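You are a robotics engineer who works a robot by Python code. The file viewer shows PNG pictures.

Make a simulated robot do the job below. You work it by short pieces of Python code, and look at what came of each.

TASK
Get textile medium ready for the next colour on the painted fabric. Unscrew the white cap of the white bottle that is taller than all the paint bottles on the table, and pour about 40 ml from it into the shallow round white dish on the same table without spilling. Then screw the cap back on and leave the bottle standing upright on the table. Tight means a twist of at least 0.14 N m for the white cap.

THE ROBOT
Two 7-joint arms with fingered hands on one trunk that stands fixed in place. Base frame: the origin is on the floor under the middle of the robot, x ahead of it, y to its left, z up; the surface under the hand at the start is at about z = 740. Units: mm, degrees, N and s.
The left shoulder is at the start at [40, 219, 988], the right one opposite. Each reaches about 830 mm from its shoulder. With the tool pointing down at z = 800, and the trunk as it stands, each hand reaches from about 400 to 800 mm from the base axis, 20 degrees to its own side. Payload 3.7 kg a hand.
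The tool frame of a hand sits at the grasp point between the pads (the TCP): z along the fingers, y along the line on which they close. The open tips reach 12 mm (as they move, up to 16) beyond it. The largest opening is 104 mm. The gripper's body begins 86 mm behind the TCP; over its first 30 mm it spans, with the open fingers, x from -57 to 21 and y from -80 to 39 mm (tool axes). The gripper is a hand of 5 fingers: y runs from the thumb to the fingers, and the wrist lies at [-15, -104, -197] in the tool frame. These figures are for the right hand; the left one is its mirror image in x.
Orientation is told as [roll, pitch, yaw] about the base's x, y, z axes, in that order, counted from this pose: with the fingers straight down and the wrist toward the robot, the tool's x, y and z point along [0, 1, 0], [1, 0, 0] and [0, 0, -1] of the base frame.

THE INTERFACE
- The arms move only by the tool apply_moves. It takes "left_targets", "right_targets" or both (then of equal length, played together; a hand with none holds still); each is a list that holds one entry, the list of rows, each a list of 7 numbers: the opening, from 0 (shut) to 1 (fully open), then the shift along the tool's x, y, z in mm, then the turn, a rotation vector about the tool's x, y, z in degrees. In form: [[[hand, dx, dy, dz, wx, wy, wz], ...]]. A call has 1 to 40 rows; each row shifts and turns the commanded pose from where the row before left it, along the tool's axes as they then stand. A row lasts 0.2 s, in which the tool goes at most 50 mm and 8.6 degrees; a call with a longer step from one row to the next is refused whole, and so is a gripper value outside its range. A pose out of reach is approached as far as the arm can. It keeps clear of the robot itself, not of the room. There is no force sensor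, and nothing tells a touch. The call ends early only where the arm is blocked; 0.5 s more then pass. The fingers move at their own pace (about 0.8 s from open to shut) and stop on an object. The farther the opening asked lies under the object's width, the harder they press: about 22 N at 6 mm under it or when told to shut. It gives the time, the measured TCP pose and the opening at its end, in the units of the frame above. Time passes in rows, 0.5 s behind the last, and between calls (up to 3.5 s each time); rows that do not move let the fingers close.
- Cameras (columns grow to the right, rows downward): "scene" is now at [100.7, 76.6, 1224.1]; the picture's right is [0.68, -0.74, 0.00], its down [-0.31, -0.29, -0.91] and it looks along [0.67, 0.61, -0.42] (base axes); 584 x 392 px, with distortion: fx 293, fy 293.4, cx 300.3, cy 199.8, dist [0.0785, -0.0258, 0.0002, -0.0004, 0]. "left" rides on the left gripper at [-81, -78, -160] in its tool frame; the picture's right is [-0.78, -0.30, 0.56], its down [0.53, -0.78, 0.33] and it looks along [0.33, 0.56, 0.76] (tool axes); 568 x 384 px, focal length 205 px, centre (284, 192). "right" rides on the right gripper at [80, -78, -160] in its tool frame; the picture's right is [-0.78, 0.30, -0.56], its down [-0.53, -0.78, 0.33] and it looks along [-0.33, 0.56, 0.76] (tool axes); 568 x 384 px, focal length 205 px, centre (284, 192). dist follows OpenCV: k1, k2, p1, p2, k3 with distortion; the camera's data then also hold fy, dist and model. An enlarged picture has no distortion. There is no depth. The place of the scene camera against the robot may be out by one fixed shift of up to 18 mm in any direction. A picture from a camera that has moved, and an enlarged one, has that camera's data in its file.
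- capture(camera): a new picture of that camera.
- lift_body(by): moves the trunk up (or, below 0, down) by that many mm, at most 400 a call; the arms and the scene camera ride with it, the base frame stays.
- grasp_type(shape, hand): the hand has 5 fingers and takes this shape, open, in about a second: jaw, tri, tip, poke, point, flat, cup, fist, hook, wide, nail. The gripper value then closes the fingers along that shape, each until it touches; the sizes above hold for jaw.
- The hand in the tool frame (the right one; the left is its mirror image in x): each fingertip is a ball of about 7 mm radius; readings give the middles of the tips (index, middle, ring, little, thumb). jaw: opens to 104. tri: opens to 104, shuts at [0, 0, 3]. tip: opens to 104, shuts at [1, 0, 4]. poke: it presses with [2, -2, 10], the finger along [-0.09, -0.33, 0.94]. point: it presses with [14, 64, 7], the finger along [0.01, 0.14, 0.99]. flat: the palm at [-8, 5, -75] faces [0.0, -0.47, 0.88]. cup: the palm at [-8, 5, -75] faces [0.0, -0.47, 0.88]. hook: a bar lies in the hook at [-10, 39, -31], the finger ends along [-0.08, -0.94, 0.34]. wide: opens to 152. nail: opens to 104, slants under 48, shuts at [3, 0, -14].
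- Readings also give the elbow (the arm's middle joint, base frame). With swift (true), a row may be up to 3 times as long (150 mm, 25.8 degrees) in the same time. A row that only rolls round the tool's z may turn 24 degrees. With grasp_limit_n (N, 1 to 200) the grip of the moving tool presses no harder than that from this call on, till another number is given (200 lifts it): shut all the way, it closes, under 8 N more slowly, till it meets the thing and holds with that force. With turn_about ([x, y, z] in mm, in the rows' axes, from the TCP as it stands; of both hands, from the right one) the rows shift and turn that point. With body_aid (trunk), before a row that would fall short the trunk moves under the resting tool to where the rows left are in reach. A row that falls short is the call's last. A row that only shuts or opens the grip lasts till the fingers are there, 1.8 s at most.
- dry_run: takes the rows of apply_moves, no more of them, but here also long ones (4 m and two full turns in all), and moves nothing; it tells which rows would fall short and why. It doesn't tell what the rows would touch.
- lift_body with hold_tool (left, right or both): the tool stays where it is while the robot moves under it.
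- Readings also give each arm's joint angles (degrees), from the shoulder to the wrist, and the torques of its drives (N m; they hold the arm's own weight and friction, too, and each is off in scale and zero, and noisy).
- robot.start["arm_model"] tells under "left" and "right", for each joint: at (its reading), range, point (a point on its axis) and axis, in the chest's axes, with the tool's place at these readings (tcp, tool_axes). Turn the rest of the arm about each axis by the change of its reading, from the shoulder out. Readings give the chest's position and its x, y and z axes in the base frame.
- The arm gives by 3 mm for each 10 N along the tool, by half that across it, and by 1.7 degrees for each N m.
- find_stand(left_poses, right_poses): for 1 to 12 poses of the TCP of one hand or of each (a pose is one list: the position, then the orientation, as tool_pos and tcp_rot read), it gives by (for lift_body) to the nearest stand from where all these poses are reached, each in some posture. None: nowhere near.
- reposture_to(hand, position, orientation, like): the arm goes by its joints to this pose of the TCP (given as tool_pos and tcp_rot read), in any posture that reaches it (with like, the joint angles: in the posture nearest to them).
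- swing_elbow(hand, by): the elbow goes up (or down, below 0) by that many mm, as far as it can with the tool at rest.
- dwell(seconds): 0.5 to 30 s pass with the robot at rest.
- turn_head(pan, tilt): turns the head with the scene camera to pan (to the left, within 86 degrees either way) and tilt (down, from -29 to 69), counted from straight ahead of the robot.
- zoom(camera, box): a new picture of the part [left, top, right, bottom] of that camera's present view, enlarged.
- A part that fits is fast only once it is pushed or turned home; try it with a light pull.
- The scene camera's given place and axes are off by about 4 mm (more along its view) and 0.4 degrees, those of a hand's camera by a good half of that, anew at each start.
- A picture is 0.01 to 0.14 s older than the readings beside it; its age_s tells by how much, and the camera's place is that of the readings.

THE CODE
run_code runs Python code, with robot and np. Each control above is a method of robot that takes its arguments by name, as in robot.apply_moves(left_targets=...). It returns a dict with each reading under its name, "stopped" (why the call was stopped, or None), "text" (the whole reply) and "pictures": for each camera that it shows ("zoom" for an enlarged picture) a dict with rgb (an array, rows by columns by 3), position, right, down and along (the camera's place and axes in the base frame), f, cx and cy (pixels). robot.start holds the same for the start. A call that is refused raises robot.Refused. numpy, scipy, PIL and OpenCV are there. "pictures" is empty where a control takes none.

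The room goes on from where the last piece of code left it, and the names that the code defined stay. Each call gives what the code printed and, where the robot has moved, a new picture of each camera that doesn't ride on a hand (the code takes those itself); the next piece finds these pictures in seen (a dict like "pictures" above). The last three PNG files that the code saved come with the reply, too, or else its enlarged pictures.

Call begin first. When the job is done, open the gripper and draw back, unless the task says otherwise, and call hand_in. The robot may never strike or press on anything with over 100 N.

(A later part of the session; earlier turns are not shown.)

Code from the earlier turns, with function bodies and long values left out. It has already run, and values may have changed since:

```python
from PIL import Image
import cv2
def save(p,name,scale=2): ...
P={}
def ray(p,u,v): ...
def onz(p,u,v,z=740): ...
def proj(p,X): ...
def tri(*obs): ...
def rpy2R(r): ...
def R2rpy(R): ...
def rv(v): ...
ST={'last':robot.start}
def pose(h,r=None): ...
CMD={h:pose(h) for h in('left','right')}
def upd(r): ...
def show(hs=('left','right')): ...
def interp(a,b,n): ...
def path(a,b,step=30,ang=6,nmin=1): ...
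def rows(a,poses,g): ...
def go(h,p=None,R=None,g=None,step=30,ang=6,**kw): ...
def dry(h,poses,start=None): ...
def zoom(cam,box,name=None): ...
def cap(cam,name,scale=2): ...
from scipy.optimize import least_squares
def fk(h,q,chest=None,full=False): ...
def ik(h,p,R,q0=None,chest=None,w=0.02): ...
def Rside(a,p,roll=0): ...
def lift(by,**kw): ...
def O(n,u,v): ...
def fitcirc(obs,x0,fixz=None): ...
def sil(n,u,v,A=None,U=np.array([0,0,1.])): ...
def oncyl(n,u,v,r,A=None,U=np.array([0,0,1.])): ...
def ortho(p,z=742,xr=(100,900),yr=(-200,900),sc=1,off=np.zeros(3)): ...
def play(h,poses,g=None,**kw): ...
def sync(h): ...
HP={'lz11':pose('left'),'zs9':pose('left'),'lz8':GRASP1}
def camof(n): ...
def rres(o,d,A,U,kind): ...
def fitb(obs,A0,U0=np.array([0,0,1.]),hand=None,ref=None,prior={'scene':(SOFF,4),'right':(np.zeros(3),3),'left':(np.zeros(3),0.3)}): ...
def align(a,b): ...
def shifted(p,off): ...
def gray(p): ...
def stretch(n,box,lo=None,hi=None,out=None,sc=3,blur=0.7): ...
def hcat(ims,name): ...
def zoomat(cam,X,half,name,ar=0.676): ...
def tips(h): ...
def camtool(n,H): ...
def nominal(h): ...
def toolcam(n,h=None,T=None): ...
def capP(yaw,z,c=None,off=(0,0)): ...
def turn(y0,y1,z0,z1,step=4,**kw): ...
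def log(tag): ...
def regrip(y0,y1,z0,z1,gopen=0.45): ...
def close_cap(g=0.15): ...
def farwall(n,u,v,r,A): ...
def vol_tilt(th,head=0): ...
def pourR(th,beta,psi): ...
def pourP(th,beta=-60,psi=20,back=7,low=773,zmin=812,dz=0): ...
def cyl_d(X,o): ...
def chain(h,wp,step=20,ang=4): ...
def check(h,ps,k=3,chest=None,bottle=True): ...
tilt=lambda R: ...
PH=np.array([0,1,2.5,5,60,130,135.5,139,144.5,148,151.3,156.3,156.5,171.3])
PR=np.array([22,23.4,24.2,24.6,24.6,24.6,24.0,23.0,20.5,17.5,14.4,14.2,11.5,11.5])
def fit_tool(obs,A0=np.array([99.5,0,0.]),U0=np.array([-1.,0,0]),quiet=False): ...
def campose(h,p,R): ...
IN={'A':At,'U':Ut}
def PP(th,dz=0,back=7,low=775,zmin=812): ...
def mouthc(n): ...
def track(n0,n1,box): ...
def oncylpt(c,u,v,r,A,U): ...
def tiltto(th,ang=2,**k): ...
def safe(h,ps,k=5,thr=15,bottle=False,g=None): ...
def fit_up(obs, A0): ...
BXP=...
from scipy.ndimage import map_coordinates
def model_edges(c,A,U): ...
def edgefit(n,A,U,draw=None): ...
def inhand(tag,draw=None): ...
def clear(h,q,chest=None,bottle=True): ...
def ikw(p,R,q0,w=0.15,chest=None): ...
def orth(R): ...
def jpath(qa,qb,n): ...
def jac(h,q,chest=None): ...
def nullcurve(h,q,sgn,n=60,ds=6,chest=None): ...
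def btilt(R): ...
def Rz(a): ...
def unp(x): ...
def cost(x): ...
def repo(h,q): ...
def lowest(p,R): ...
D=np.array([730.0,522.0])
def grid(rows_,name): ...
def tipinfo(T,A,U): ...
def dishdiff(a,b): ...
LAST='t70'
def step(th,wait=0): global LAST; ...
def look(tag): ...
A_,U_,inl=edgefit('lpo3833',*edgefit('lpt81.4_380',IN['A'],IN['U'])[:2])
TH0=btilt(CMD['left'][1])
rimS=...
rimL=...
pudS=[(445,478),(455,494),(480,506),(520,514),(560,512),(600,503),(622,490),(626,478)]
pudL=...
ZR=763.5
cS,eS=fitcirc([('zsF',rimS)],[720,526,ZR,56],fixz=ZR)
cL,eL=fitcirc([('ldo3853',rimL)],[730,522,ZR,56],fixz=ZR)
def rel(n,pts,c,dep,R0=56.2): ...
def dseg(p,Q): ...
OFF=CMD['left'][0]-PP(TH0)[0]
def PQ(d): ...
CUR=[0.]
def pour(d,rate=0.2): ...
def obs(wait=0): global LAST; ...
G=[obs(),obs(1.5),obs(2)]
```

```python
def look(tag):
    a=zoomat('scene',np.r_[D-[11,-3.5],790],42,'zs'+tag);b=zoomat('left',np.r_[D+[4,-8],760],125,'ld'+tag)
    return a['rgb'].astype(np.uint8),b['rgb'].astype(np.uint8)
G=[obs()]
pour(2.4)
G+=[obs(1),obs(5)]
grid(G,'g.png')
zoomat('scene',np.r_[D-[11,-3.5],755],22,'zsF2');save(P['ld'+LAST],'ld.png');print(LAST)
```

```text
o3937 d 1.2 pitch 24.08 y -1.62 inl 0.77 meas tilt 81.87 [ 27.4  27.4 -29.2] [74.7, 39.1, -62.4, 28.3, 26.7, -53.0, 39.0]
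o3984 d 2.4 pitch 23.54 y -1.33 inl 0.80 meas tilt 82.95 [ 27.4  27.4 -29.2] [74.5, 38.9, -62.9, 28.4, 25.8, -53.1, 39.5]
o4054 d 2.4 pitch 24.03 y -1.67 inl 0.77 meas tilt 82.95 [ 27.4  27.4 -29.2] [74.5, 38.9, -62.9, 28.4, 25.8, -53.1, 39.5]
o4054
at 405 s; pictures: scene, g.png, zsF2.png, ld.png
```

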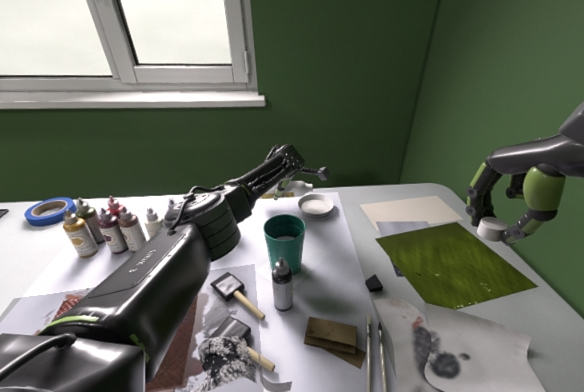

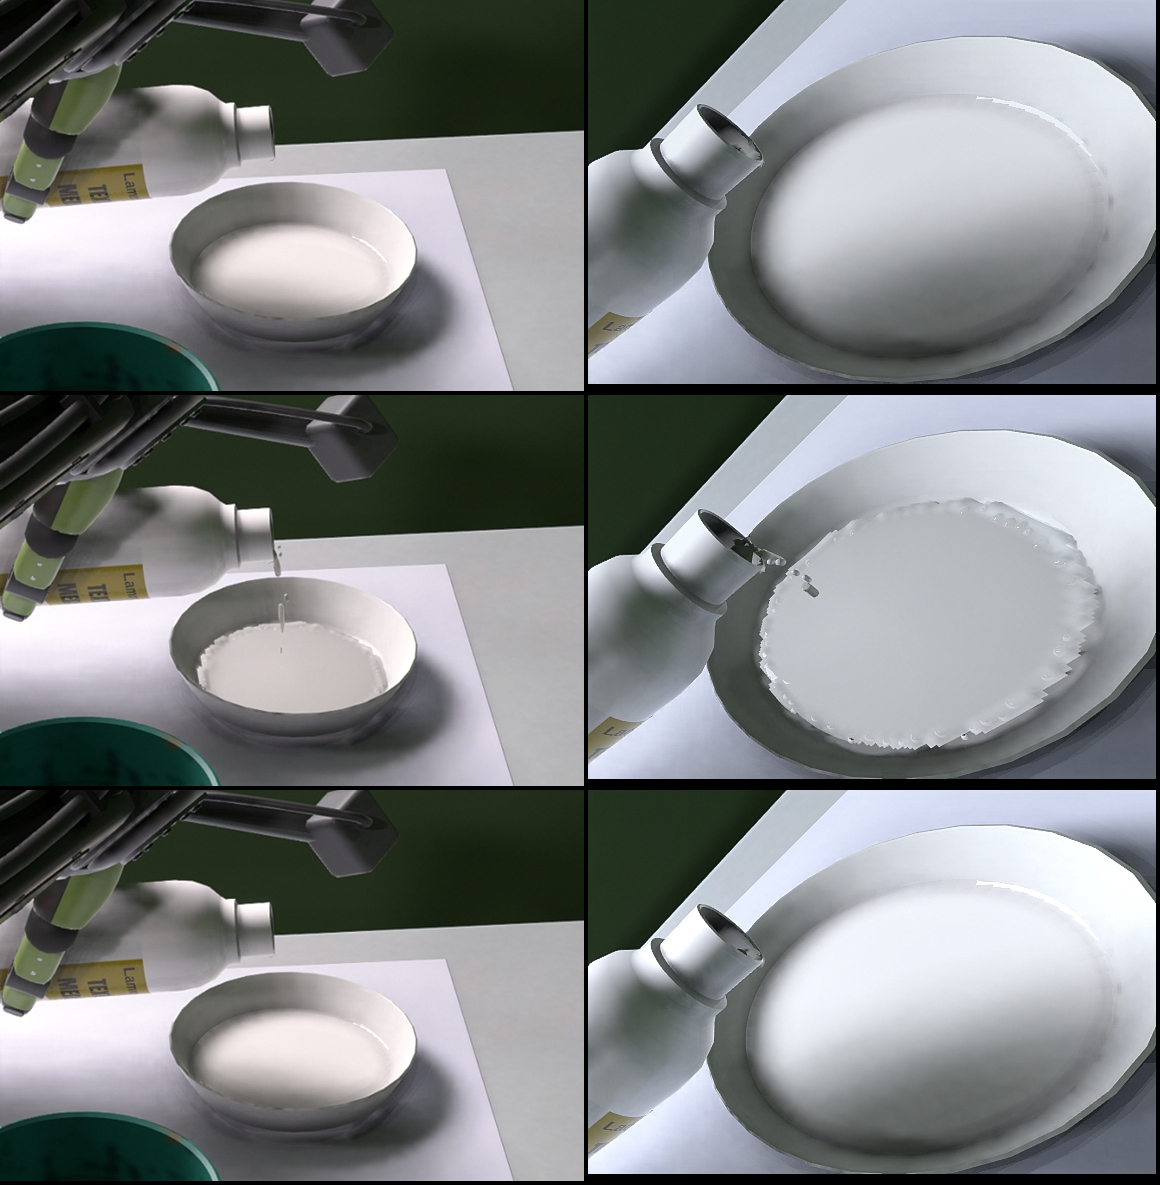

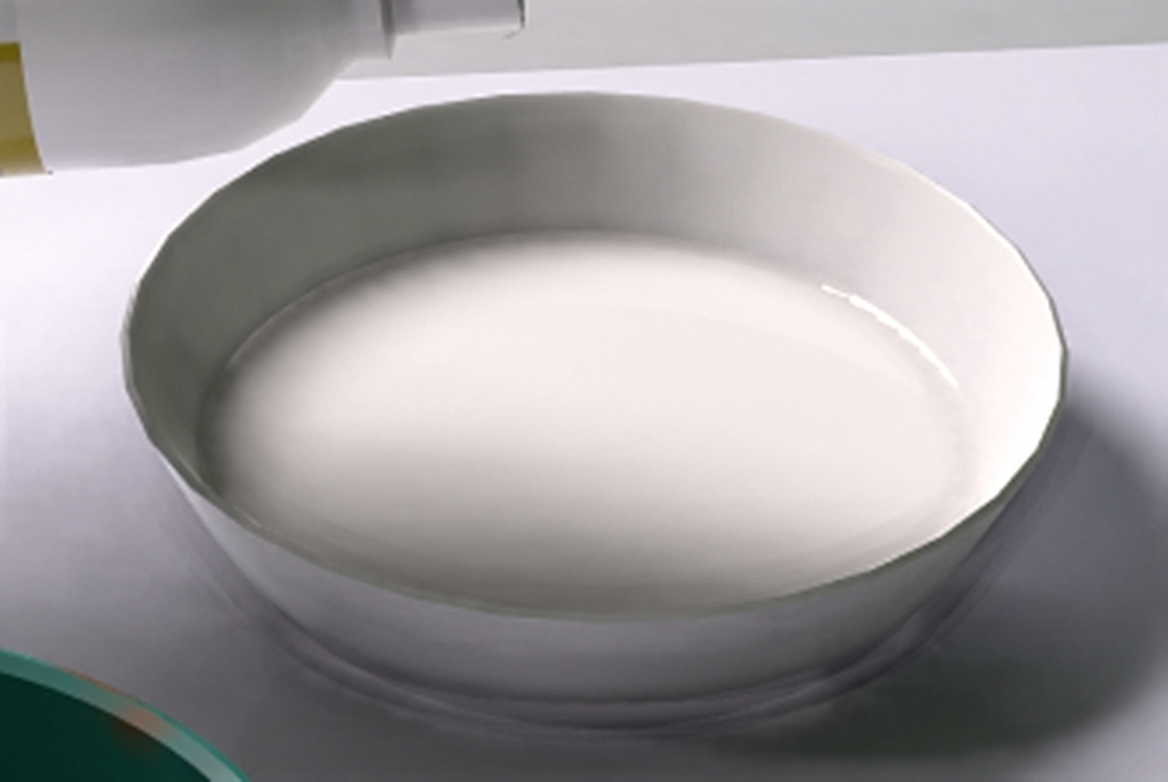

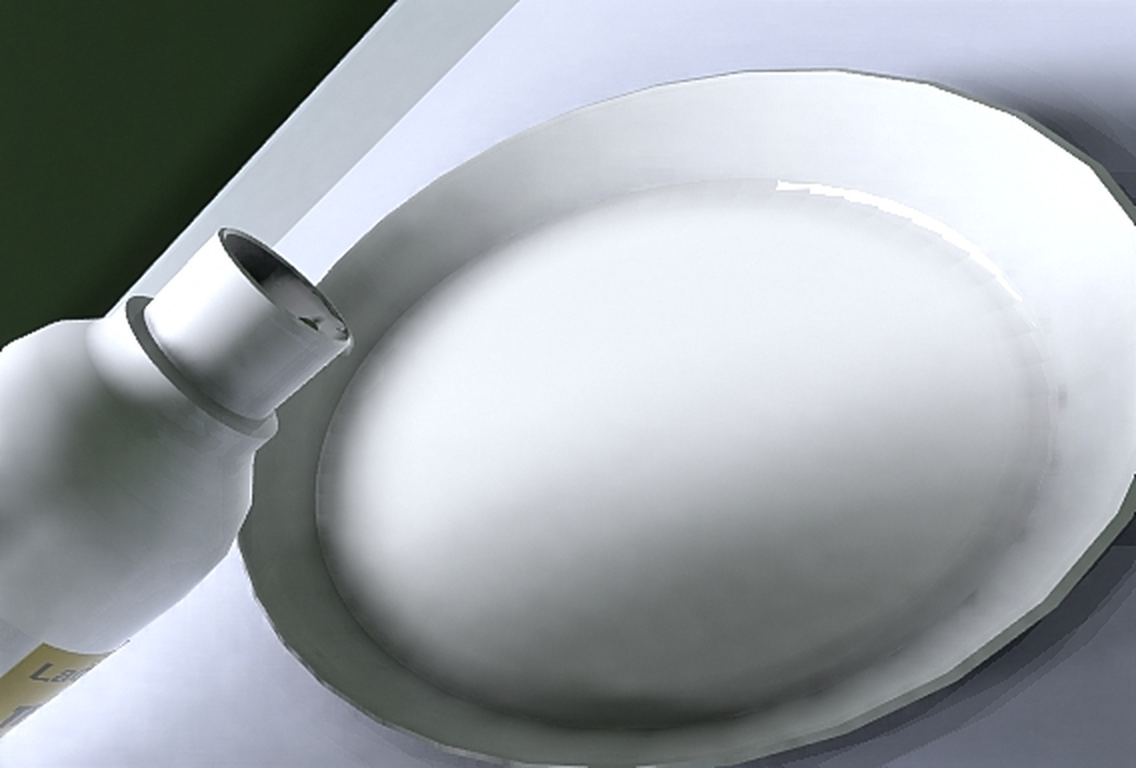

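```python
def samp(n,X,sig=0.6):
    c=P[n];uv=proj(c,X.reshape(-1,3))-0.5;im=cv2.GaussianBlur(c['rgb'].astype(np.float32).mean(2),(0,0),sig)
    return map_coordinates(im,[uv[:,1],uv[:,0]],order=1,mode='constant',cval=np.nan).reshape(X.shape[:-1])
def rimfit(n,c0):
    c=np.array(c0,float);A=np.radians(np.arange(0,360,3.))
    for W in(4,2,1.5):
        s=np.arange(-W,W+.01,0.1);rr=c[3]+s
        X=np.stack([c[0]+np.cos(A)[:,None]*rr,c[1]+np.sin(A)[:,None]*rr,np.full((len(A),len(s)),ZR)],-1)
        g=np.abs(np.gradient(samp(n,X),axis=1));ok=~np.isnan(g).any(1);g=np.nan_to_num(g);j=g.argmax(1);ok&=g.max(1)>0.8
        Q=X[np.arange(len(A)),j][ok][:,:2]
        sol=least_squares(lambda x:np.linalg.norm(Q-x[:2],axis=1)-x[2],c[[0,1,3]],loss='cauchy',f_scale=0.3);c[[0,1,3]]=sol.x
    return c
def unwrap(n,c,r0=55.2,r1=42.5,H=20.6,R0=56.2):
    k=c[3]/R0;A=np.radians(np.arange(-90,270,0.4));d=np.arange(-2,24,0.1)
    rr=(r0+(r1-r0)*d/H)*k
    X=np.stack([c[0]+np.cos(A)[None]*rr[:,None],c[1]+np.sin(A)[None]*rr[:,None],np.repeat((ZR-d*k)[:,None],len(A),1)],-1)
    I=np.nan_to_num(samp(n,X),nan=128);hp=I-cv2.GaussianBlur(I,(1,0),sigmaX=0.1,sigmaY=12)
    o=np.clip(128+hp*14,0,255).astype(np.uint8);o=np.dstack([o]*3)
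    for dd in range(0,24,2):
        y=int((dd+2)*10);o[y,::12]=(255,0,0);o[y,1::12]=(255,0,0);cv2.putText(o,str(dd),(2,y+4),0,0.4,(255,255,0),1)
    return o
np.set_printoptions(precision=2)
CL={}
for n in['ldo3853','ldo3937','ldo4054']:CL[n]=rimfit(n,cL);print(n,CL[n])
for n in['zsF','zsF2','zso3937','zso4054']:CL[n]=rimfit(n,[cS[0],cS[1],ZR,cS[3]]);print(n,CL[n])
grid([[unwrap(n,CL[n])] for n in['ldo3853','ldo3937','ldo4054']],'g.png')
grid([[unwrap(n,CL[n])] for n in['zsF','zso3937','zsF2']],'g2.png')
save(P['ldo3937'],'ld.png')
```

```text
ldo3853 [728.21 518.36 763.5   55.5 ]
ldo3937 [729.72 519.42 763.5   55.53]
ldo4054 [729.12 519.11 763.5   55.14]
zsF [718.28 523.67 763.5   55.22]
zsF2 [717.41 523.45 763.5   55.83]
zso3937 [718.3  523.61 763.5   55.29]
zso4054 [718.19 523.55 763.5   55.34]
at 405 s; pictures: g.png, g2.png, ld.png
```

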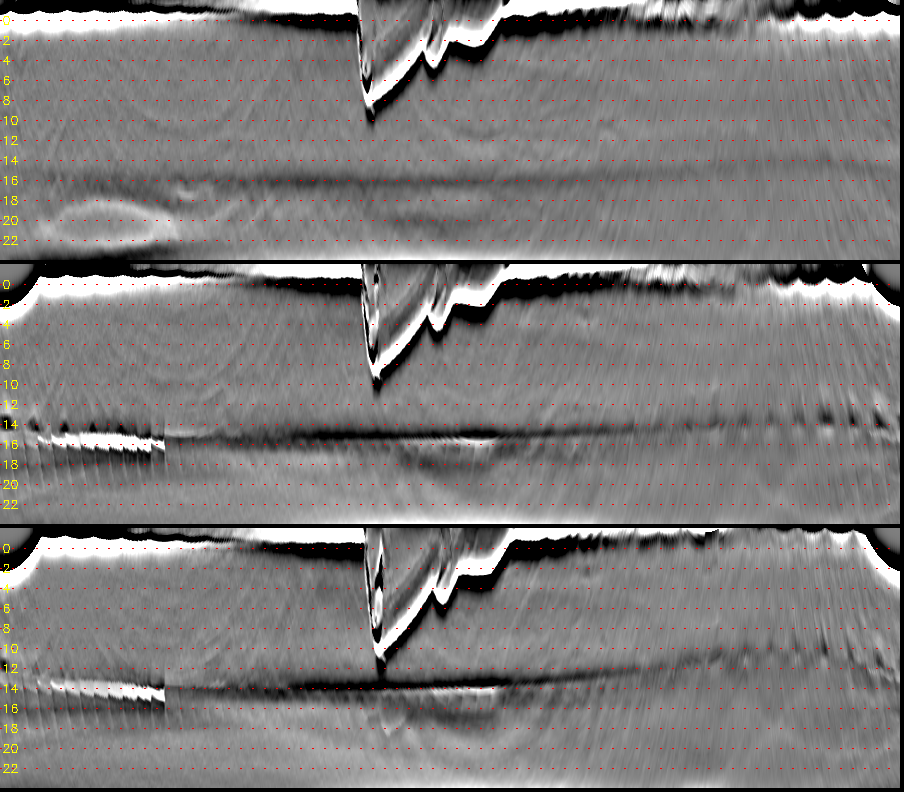

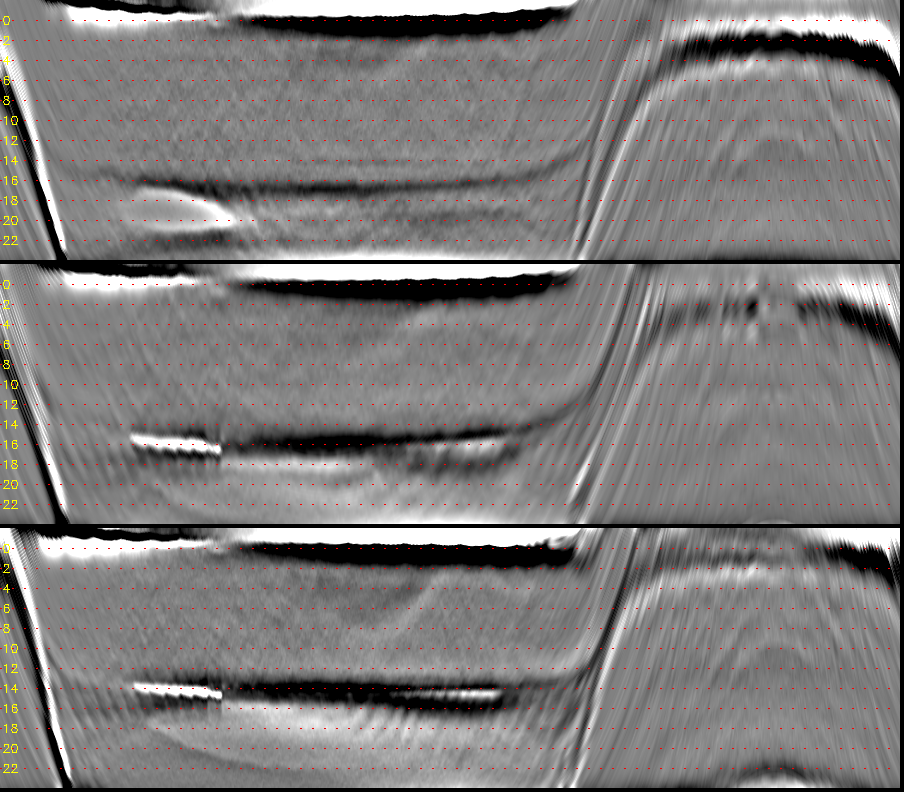

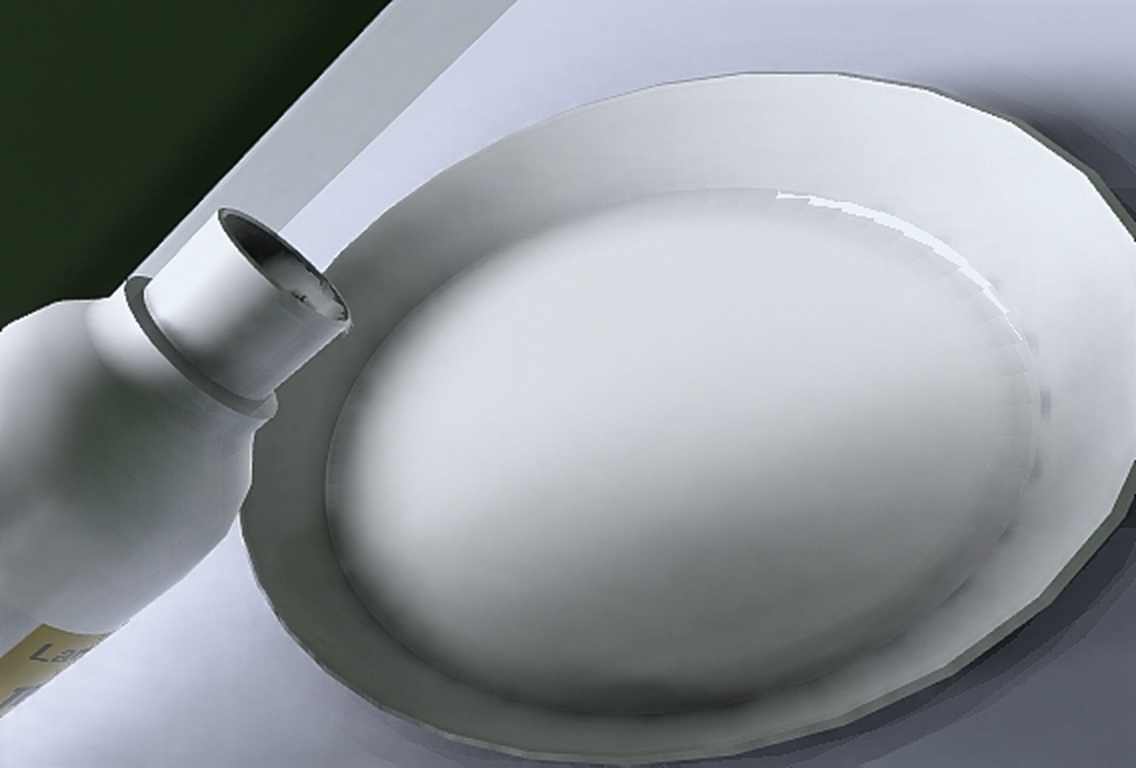

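```python
c=CL['ldo4054']
def wallpt(c,a,r=45,dep=15):return np.array([c[0]+r*np.cos(np.radians(a)),c[1]+r*np.sin(np.radians(a)),ZR-dep])
ims=[]
for a in(-45,-100,100,180):
    z=zoomat('left',wallpt(c,a),36,'m%d'%a);I=z['rgb'].astype(np.float32).mean(2);hp=cv2.GaussianBlur(I,(0,0),0.8)-cv2.GaussianBlur(I,(0,0),14)
    ims.append(np.dstack([np.clip(128+hp*12,0,255).astype(np.uint8)]*3))
grid([ims[:2],ims[2:]],'g.png')
I=cv2.resize(P['zsF']['rgb'].astype(np.uint8),None,fx=2,fy=2,interpolation=cv2.INTER_CUBIC).astype(np.float32)
Image.fromarray(np.clip((I-50)*2.2,0,255).astype(np.uint8)[330:780]).save('g2.png')
z=zoomat('left',np.r_[D,750],150,'ldW')
```

```text
at 405 s; pictures: g.png, g2.png, ldW.png
```

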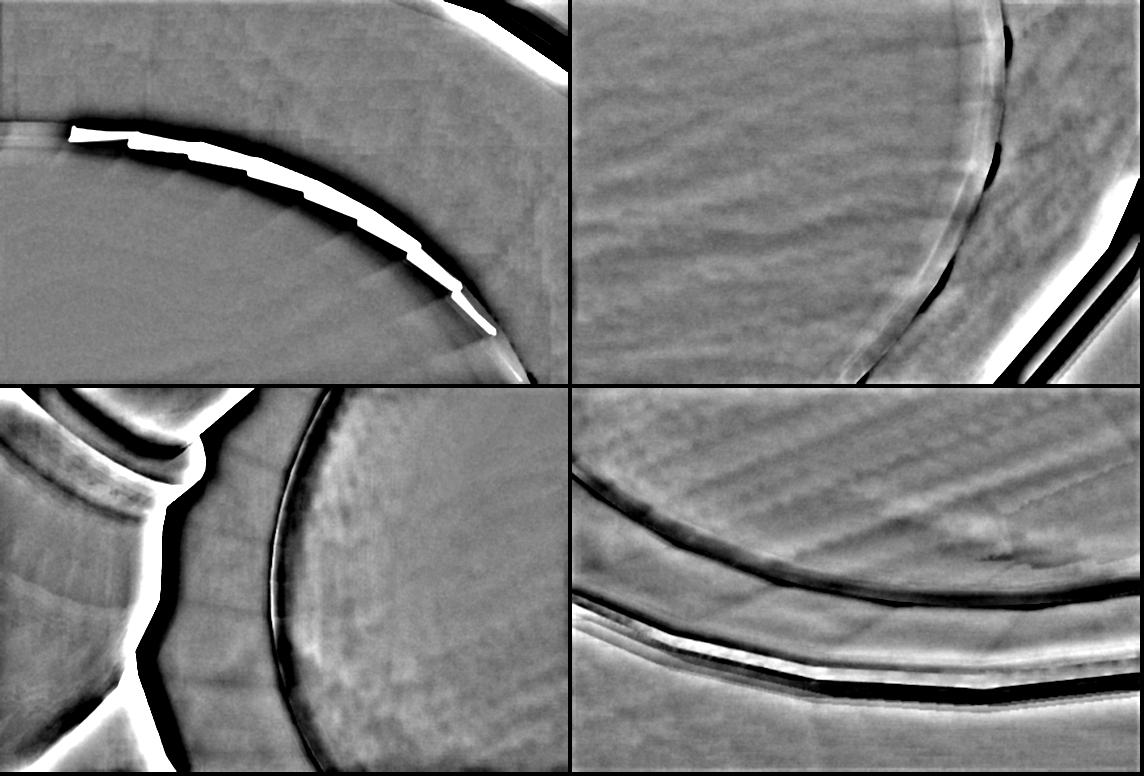

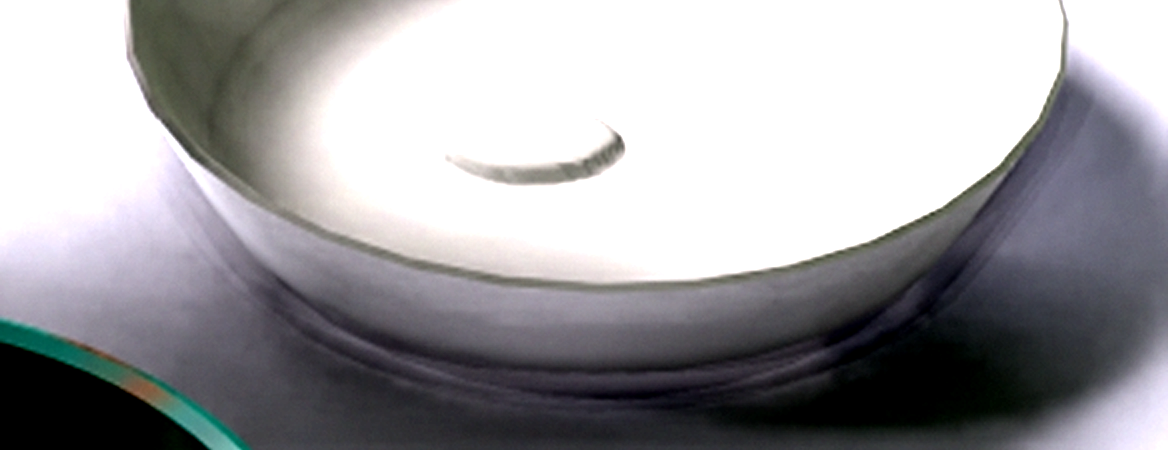

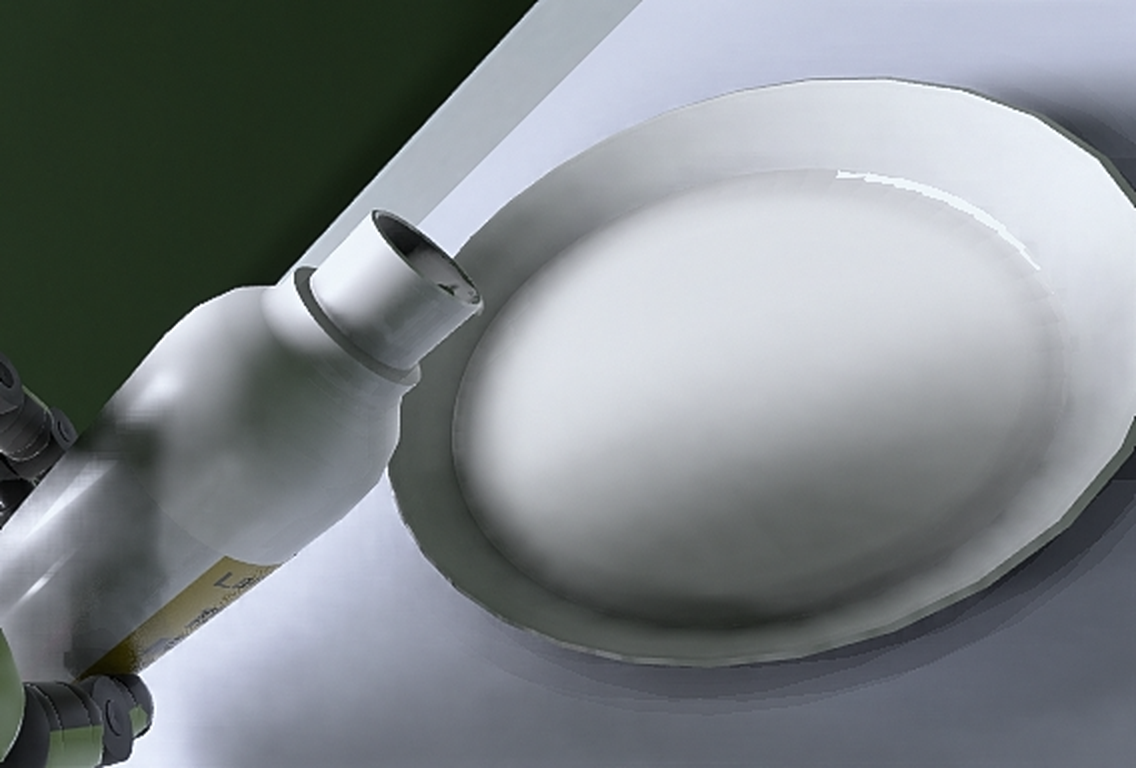

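```python
def bpose(n,ref='zso3853'):
    a=P[ref]['rgb'].astype(np.float32).mean(2);b=P[n]['rgb'].astype(np.float32).mean(2);b=b*np.median(a[200:330,430:580])/np.median(b[200:330,430:580])
    a=cv2.GaussianBlur(a,(0,0),0.7);b=cv2.GaussianBlur(b,(0,0),0.7);out=[]
    for (x0,y0,x1,y1) in[(228,90,284,125),(150,72,225,100),(88,154,155,198),(2,170,16,200),(24,155,46,186),(380,162,460,180),(250,178,330,190)]:
        T=a[y0:y1,x0:x1];xa,ya=max(0,x0-10),max(0,y0-8);S=b[ya:y1+22,xa:x1+10]
        M=cv2.matchTemplate(S,T,cv2.TM_CCOEFF_NORMED);j,i=np.unravel_index(M.argmax(),M.shape)
        dj=0 if j in(0,M.shape[0]-1) else 0.5*(M[j-1,i]-M[j+1,i])/(M[j-1,i]-2*M[j,i]+M[j+1,i]);di=0 if i in(0,M.shape[1]-1) else 0.5*(M[j,i-1]-M[j,i+1])/(M[j,i-1]-2*M[j,i]+M[j,i+1])
        out.append((xa+i+di-x0,ya+j+dj-y0))
    return np.array(out)
for n in['zst79.0_376','zst79.8_378','zst80.6_379','zst81.4_380','zso3937','zso4054']:
    o=bpose(n);print(n,o[:,1],o[:,0],'img rot %.2f'%np.degrees((o[0,1]-o[2,1])/(256-121)), 'cam-based tilt',end=' ')
    m='ld'+n[2:];print('%.2f'%btilt(HP[m][1]),'yaw %.2f'%np.degrees(np.arctan2(*(HP[m][1]@IN['U'])[1::-1])))
print('ref %.2f'%btilt(HP['ldo3853'][1]))
print(PH,PR)
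def vol(th,wall=0.9,lip=10.4,head=0):
    t=np.radians(th);h=np.arange(1.5,171.3,0.25);r=np.interp(h,PH,PR)-wall;r=np.minimum(r,np.where(h>152,lip,99))
    x=((171.3-h)*np.cos(t)-lip*np.sin(t)+head)/np.sin(t);x=np.clip(x,-r,r)
    return (r*r*np.arccos(-x/r)+x*np.sqrt(r*r-x*x)).sum()*0.25/1000
for th in np.arange(79,87,1.):print(th,round(vol(th),1),round(vol(th,head=2),1))
```

```text
zst79.0_376 [-8.   -8.   -6.58 -3.19 -4.1   0.02  0.02] [-3.3  -1.61 -1.58 -2.   -3.13  0.09  0.21] img rot -0.60 cam-based tilt 78.76 yaw -53.68
zst79.8_378 [-6.98 -5.89 -4.61 -2.45 -3.08  0.02  0.02] [-0.6  -0.1   0.37 -0.15 -0.73  0.02  0.1 ] img rot -1.01 cam-based tilt 79.25 yaw -53.77
zst80.6_379 [-4.09 -3.7  -2.82 -1.76 -2.01  0.01  0.01] [-0.31 -0.72  0.09 -0.18 -0.48  0.    0.06] img rot -0.54 cam-based tilt 79.82 yaw -53.71
zst81.4_380 [-0.08 -0.04 -0.03 -0.05 -0.17  0.01  0.09] [-0.16 -0.12 -0.15 -0.14 -0.07 -0.01  0.03] img rot -0.02 cam-based tilt 80.30 yaw -53.58
zso3937 [5.86 4.28 3.26 1.17 2.1  0.03 0.  ] [ 0.92 -0.83  0.03  0.98  2.12 -0.08 -0.1 ] img rot 1.11 cam-based tilt 81.87 yaw -53.14
zso4054 [12.35  9.79  7.66  3.94  5.76  0.04  0.02] [ 1.6   0.18 -0.27  1.09  2.87 -0.14  0.01] img rot 1.99 cam-based tilt 82.95 yaw -53.21
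ref 80.30
[  0.    1.    2.5   5.   60.  130.  135.5 139.  144.5 148.  151.3 156.3 156.5 171.3] [22.  23.4 24.2 24.6 24.6 24.6 24.  23.  20.5 17.5 14.4 14.2 11.5 11.5]
79.0 180.7 192.9
80.0 170.8 183.8
81.0 160.1 173.7
82.0 149.0 162.9
83.0 137.6 151.7
84.0 126.0 140.2
85.0 114.3 128.6
86.0 102.6 116.8
at 405 s; pictures: none, as the robot has not moved
```

```python
pour(3.3,0.18)
G=[obs(0.6),obs(7)]
grid(G,'g.png');print(LAST)
zoomat('scene',np.r_[D-[11,-3.5],755],22,'zsF3');zoomat('left',np.r_[D+[8,-14],760],135,'ldF3')
o=bpose('zs'+LAST);print(o[:,1],'img rot %.2f'%np.degrees((o[0,1]-o[2,1])/(256-121)),'yaw %.2f'%np.degrees(np.arctan2(*(pose('left')[1]@IN['U'])[1::-1])))
CL['ld'+LAST]=rimfit('ld'+LAST,cL);CL['zsF3']=CL['zsF2'];print(CL['ld'+LAST],rimfit('zsF3',CL['zsF2']))
grid([[unwrap(n,CL[n])] for n in['ldo4054','ld'+LAST,'zsF2','zsF3']],'g2.png');grid(G,'g.png')
```

```text
o4074 d 3.3 pitch 23.95 y -1.68 inl 0.76 meas tilt 84.02 [ 27.4  27.4 -29.2] [75.2, 37.4, -63.3, 25.8, 25.4, -52.6, 38.6]
o4159 d 3.3 pitch 24.08 y -1.74 inl 0.80 meas tilt 84.02 [ 27.4  27.4 -29.2] [75.2, 37.4, -63.3, 25.8, 25.4, -52.6, 38.6]
o4159
[17.61 13.88 10.56  4.88  7.06  0.04  0.03] img rot 2.99 yaw -53.15
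[730.07 520.63 763.5   55.85] [718.33 523.74 763.5   55.22]
at 416 s; pictures: scene, ldF3.png, g2.png, g.png
```

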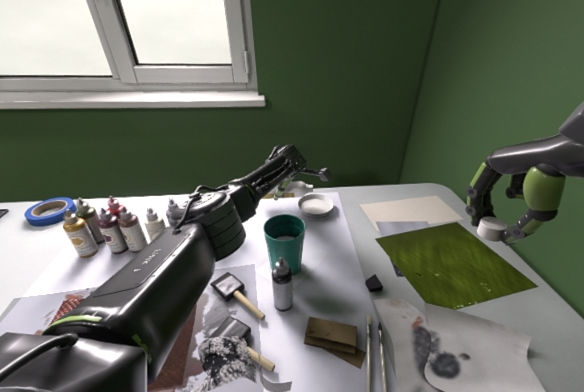

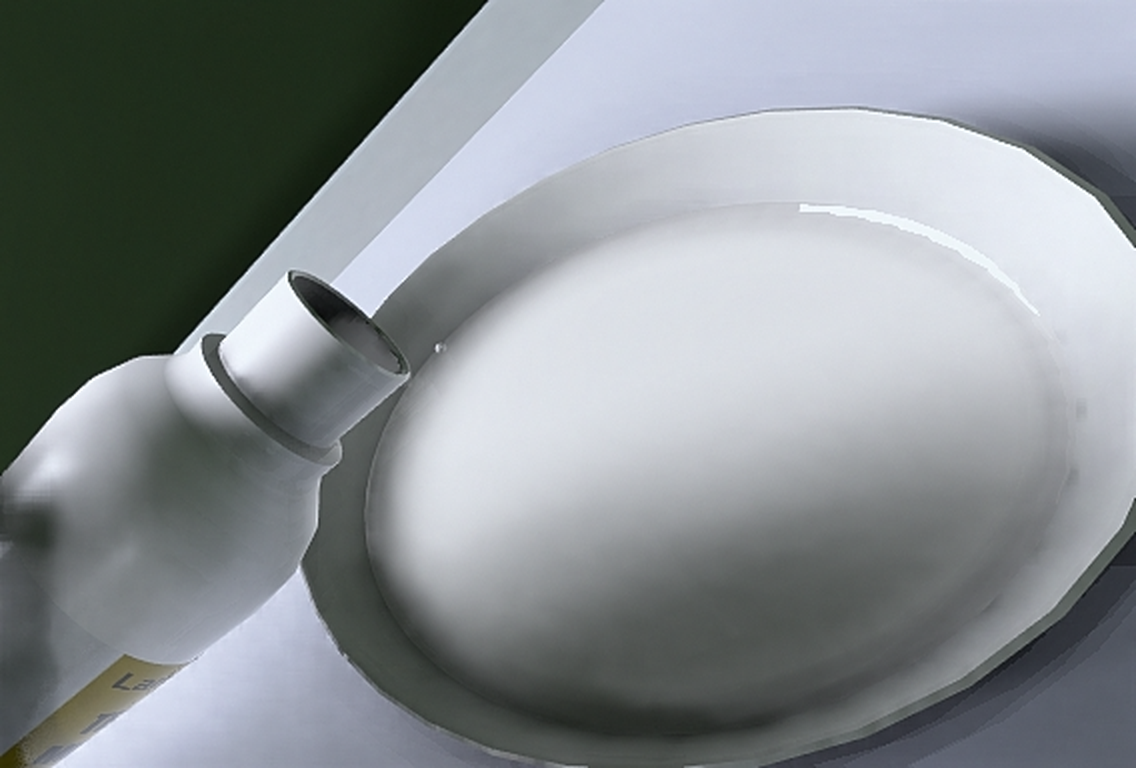

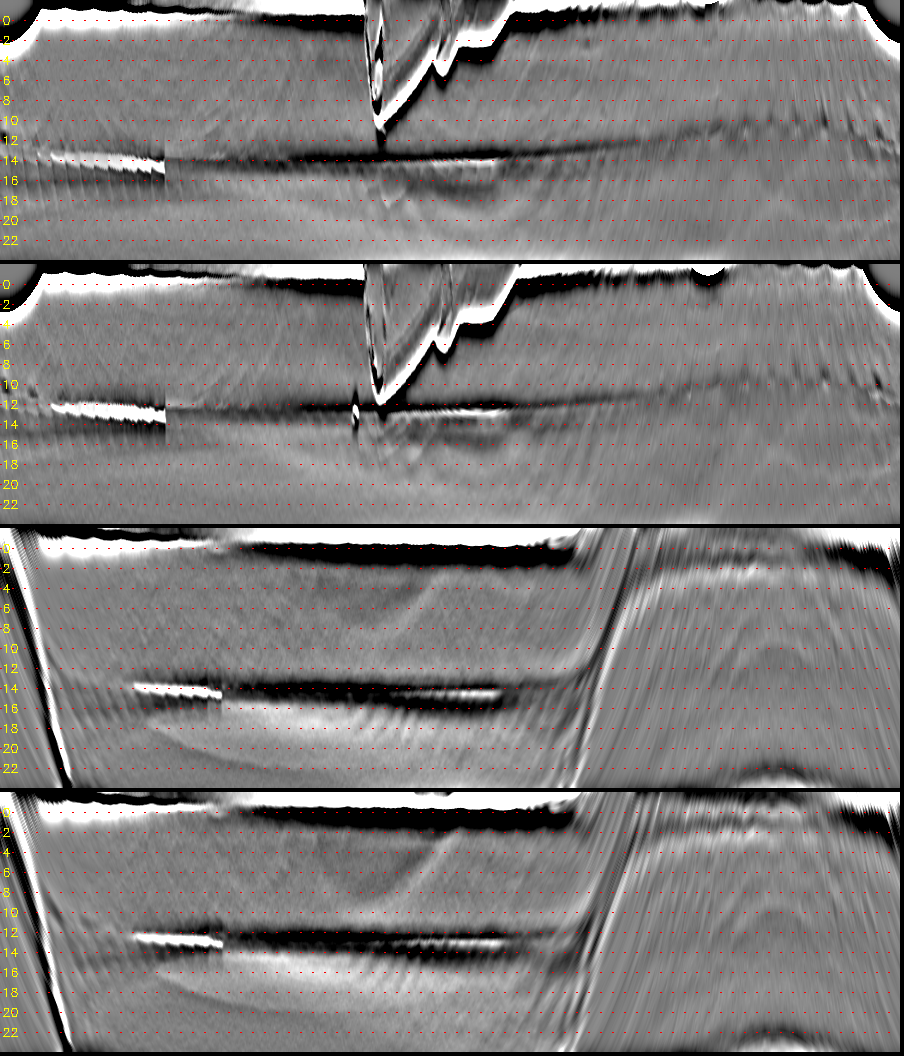

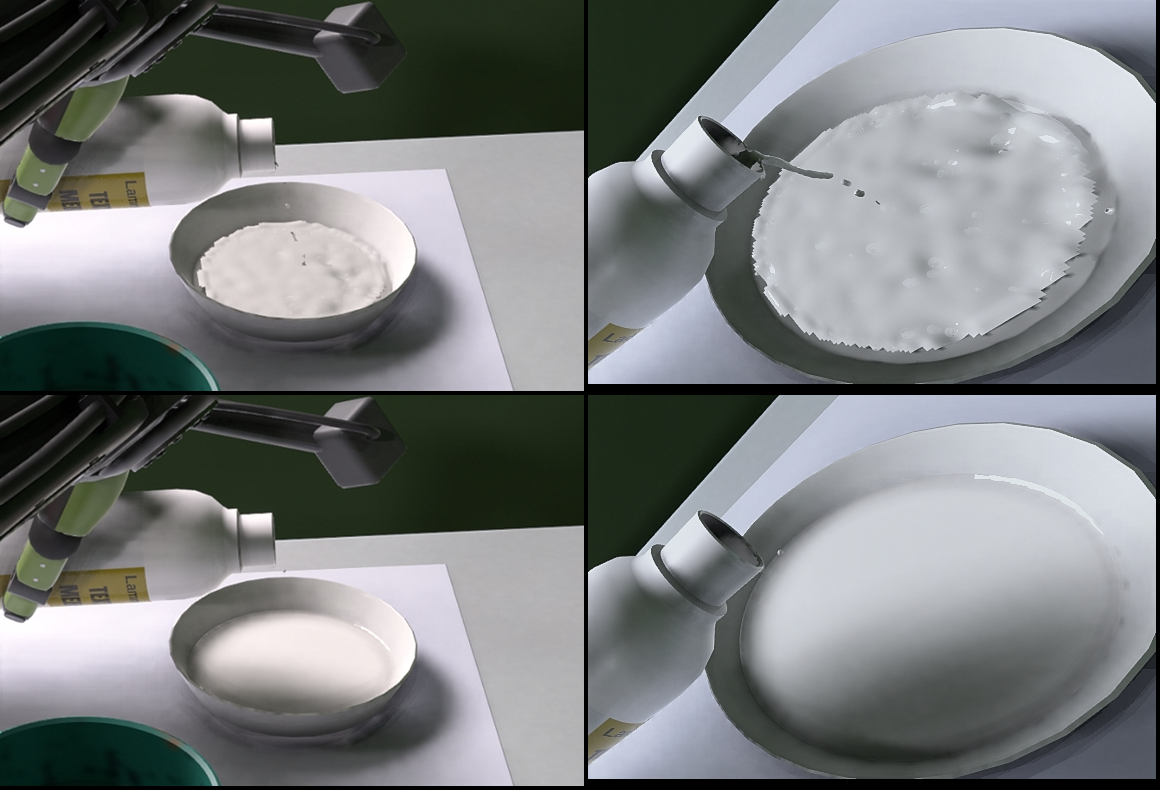

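```python
def prof(n,c,a0,a1,r0=55.2,r1=42.5,H=20.6,R0=56.2):
    k=c[3]/R0;A=np.radians(np.arange(a0,a1,0.3));d=np.arange(-3,24,0.02);rr=(r0+(r1-r0)*d/H)*k
    X=np.stack([c[0]+np.cos(A)[None]*rr[:,None],c[1]+np.sin(A)[None]*rr[:,None],np.repeat((ZR-d*k)[:,None],len(A),1)],-1)
    return d,samp(n,X).mean(1)
from scipy.ndimage import gaussian_filter1d as gf
c=CL['zsF2']
for n in['zso3937','zso4054','zso4159','zsF2','zsF3']:
    out=[]
    for a0,a1,sg in[(-30,-24,1),(-20,-14,1),(-10,-5,1),(20,40,-1),(40,60,-1),(90,105,1)]:
        d,p=prof(n,c,a0,a1);hp=(gf(p,8)-gf(p,50))*sg;m=(d>9)&(d<18);out.append(d[m][hp[m].argmax()])
    d,p=prof(n,c,30,70);g=np.gradient(gf(p,8));m=d<4;print(n,np.array(out),'rim',d[m][g[m].argmin()])
for n in['ldo3937','ldo4054','ldo4159']:
    out=[]
    for a0,a1,sg in[(-45,-40,1),(-35,-30,1),(90,100,1)]:
        d,p=prof(n,CL[n],a0,a1);hp=(gf(p,5)-gf(p,40))*sg;m=(d>9)&(d<18);out.append(d[m][hp[m].argmax()])
    d,p=prof(n,CL[n],-45,-30);g=np.gradient(gf(p,5));m=d<4;print(n,np.array(out),'rim',d[m][g[m].argmax()],d[m][g[m].argmin()])
```

```text
zso3937 [15.5  15.64 15.88 15.58 15.46 16.32] rim -0.5199999999999978
zso4054 [13.94 14.12 14.26 13.96 13.98 14.8 ] rim -0.45999999999999774
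zso4159 [12.46 12.62 12.78 12.5  12.44 13.24] rim -0.4999999999999978
zsF2 [14.04 14.2  14.4  13.94 14.   14.56] rim -0.47999999999999776
zsF3 [12.62 12.74 12.88 12.42 12.46 13.04] rim -0.5199999999999978
ldo3937 [15.92 16.   15.72] rim -0.8399999999999981 -1.3599999999999985
ldo4054 [14.46 14.46 14.2 ] rim -0.9199999999999982 -1.4399999999999986
ldo4159 [13.04 13.04 12.84] rim -0.9199999999999982 -1.4199999999999986
at 416 s; pictures: none, as the robot has not moved
```

```python
pour(3.6,0.1)
G=[obs(0.6),obs(5)]
def level(n):
    out=[]
    for a0,a1,sg in[(-30,-24,1),(-20,-14,1),(-10,-5,1),(20,40,-1),(40,60,-1)]:
        d,p=prof(n,CL['zsF2'],a0,a1);hp=(gf(p,8)-gf(p,50))*sg;m=(d>8)&(d<18);out.append(d[m][hp[m].argmax()])
    d,p=prof(n,CL['zsF2'],30,70);g=np.gradient(gf(p,8));m=d<4;print(n,np.array(out),'mean %.2f'%np.mean(out),'rim %.2f'%d[m][g[m].argmin()])
level('zso4159');level('zs'+LAST)
o=bpose('zs'+LAST);print(o[:,1],'img rot %.2f'%np.degrees((o[0,1]-o[2,1])/(256-121)))
grid(G,'g.png')
```

```text
o4173 d 3.6 pitch 24.00 y -1.70 inl 0.82 meas tilt 84.02 [ 27.4  27.4 -29.2] [75.2, 37.4, -63.3, 25.8, 25.4, -52.6, 38.6]
o4223 d 3.6 pitch 24.01 y -1.74 inl 0.77 meas tilt 84.02 [ 27.4  27.4 -29.2] [75.2, 37.4, -63.3, 25.8, 25.4, -52.6, 38.6]
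zso4159 [12.46 12.62 12.78 12.5  12.44] mean 12.56 rim -0.50
zso4223 [12.46 12.62 12.8  12.48 12.44] mean 12.56 rim -0.50
[17.61 13.88 10.55  4.87  7.06  0.04  0.03] img rot 2.99
at 422 s; pictures: scene, zso4223.png, ldo4223.png, g.png
```

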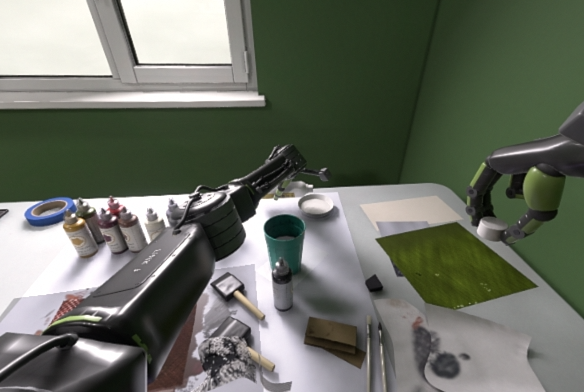

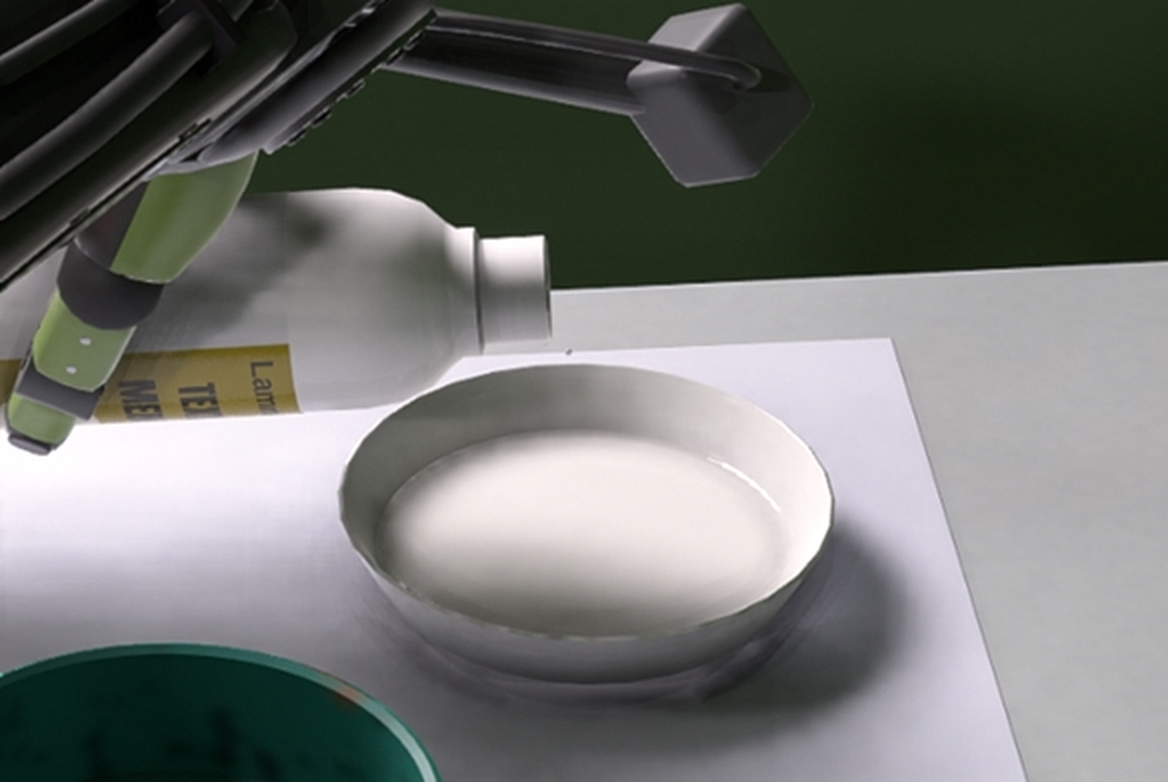

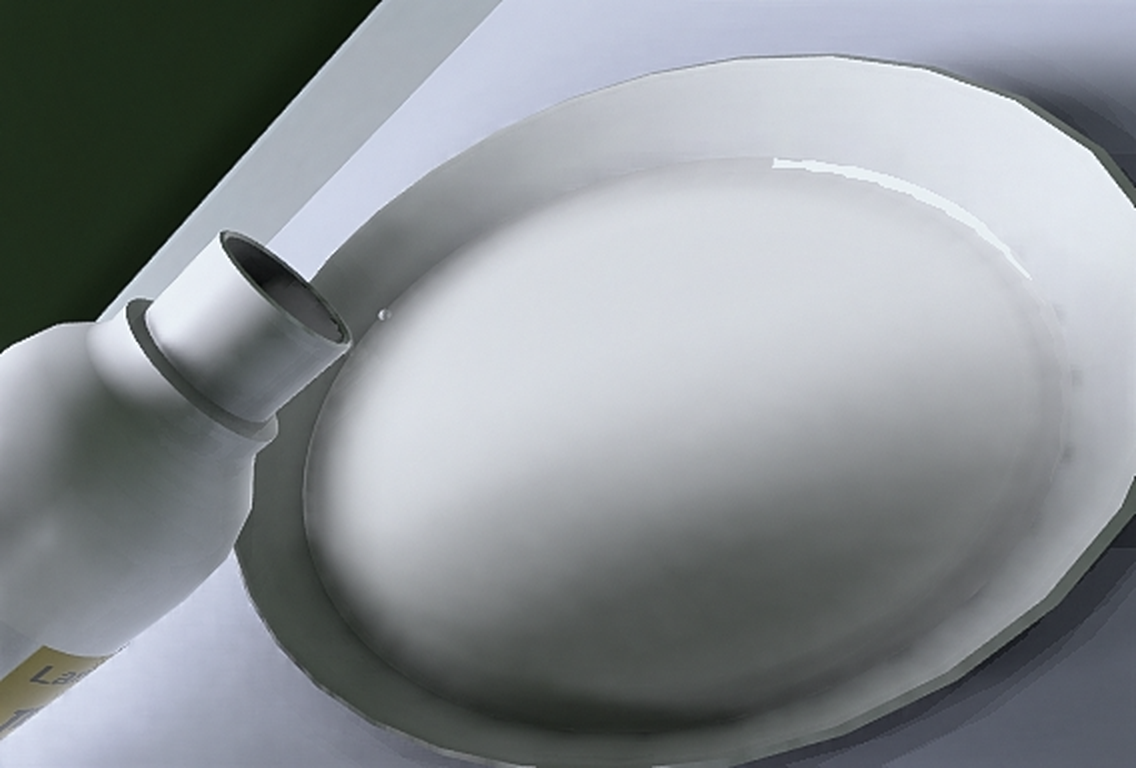

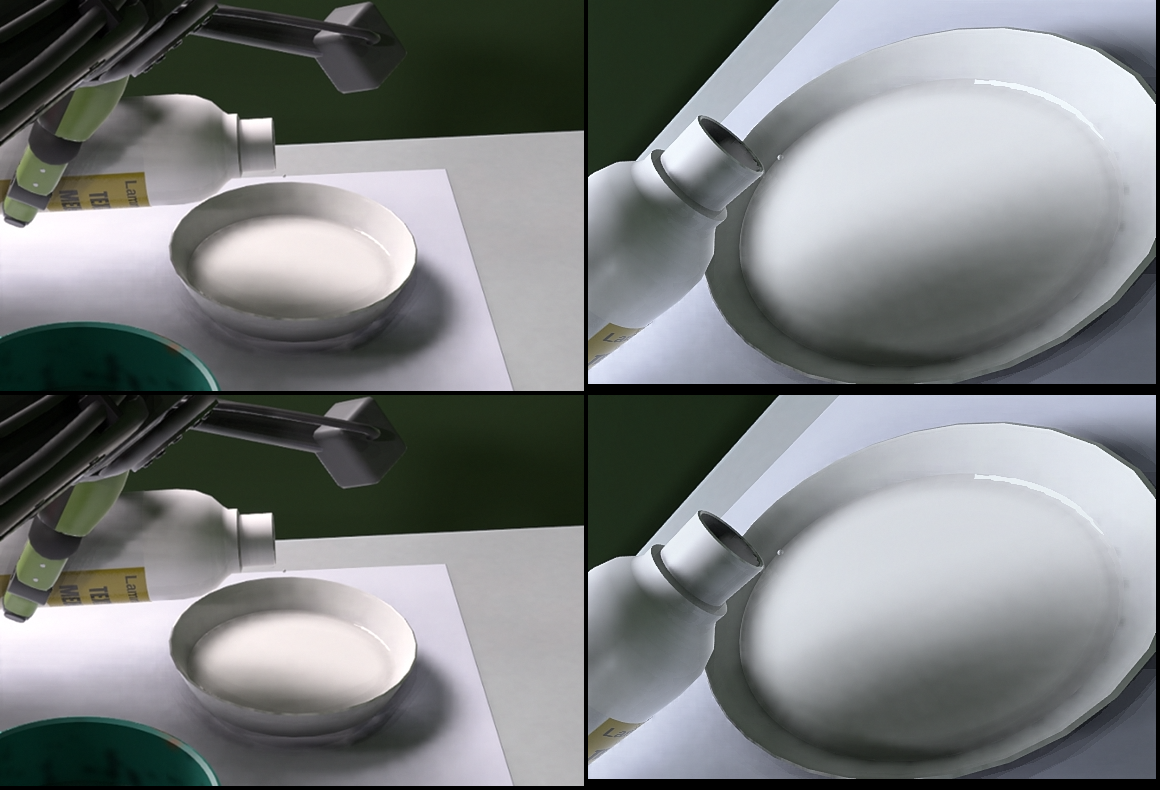

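```python
pour(2.6,0.2);print(btilt(pose('left')[1]))
pour(3.65,0.15)
G=[obs(0.6),obs(5)]
level('zs'+LAST)
o=bpose('zs'+LAST);print(o[:,1],'img rot %.2f'%np.degrees((o[0,1]-o[2,1])/(256-121)))
grid(G,'g.png')
```

```text
83.53302960810106
o4256 d 3.65 pitch 23.79 y -1.55 inl 0.76 meas tilt 84.11 [ 27.4  27.4 -29.2] [75.2, 37.4, -63.2, 25.6, 25.5, -52.6, 38.3]
o4317 d 3.65 pitch 24.08 y -1.74 inl 0.82 meas tilt 84.11 [ 27.4  27.4 -29.2] [75.2, 37.4, -63.2, 25.6, 25.5, -52.6, 38.3]
zso4317 [12.26 12.42 12.54 12.24 12.22] mean 12.34 rim -0.50
[18.57 14.68 11.36  5.33  7.46  0.05  0.01] img rot 3.06
at 432 s; pictures: scene, zso4317.png, ldo4317.png, g.png
```

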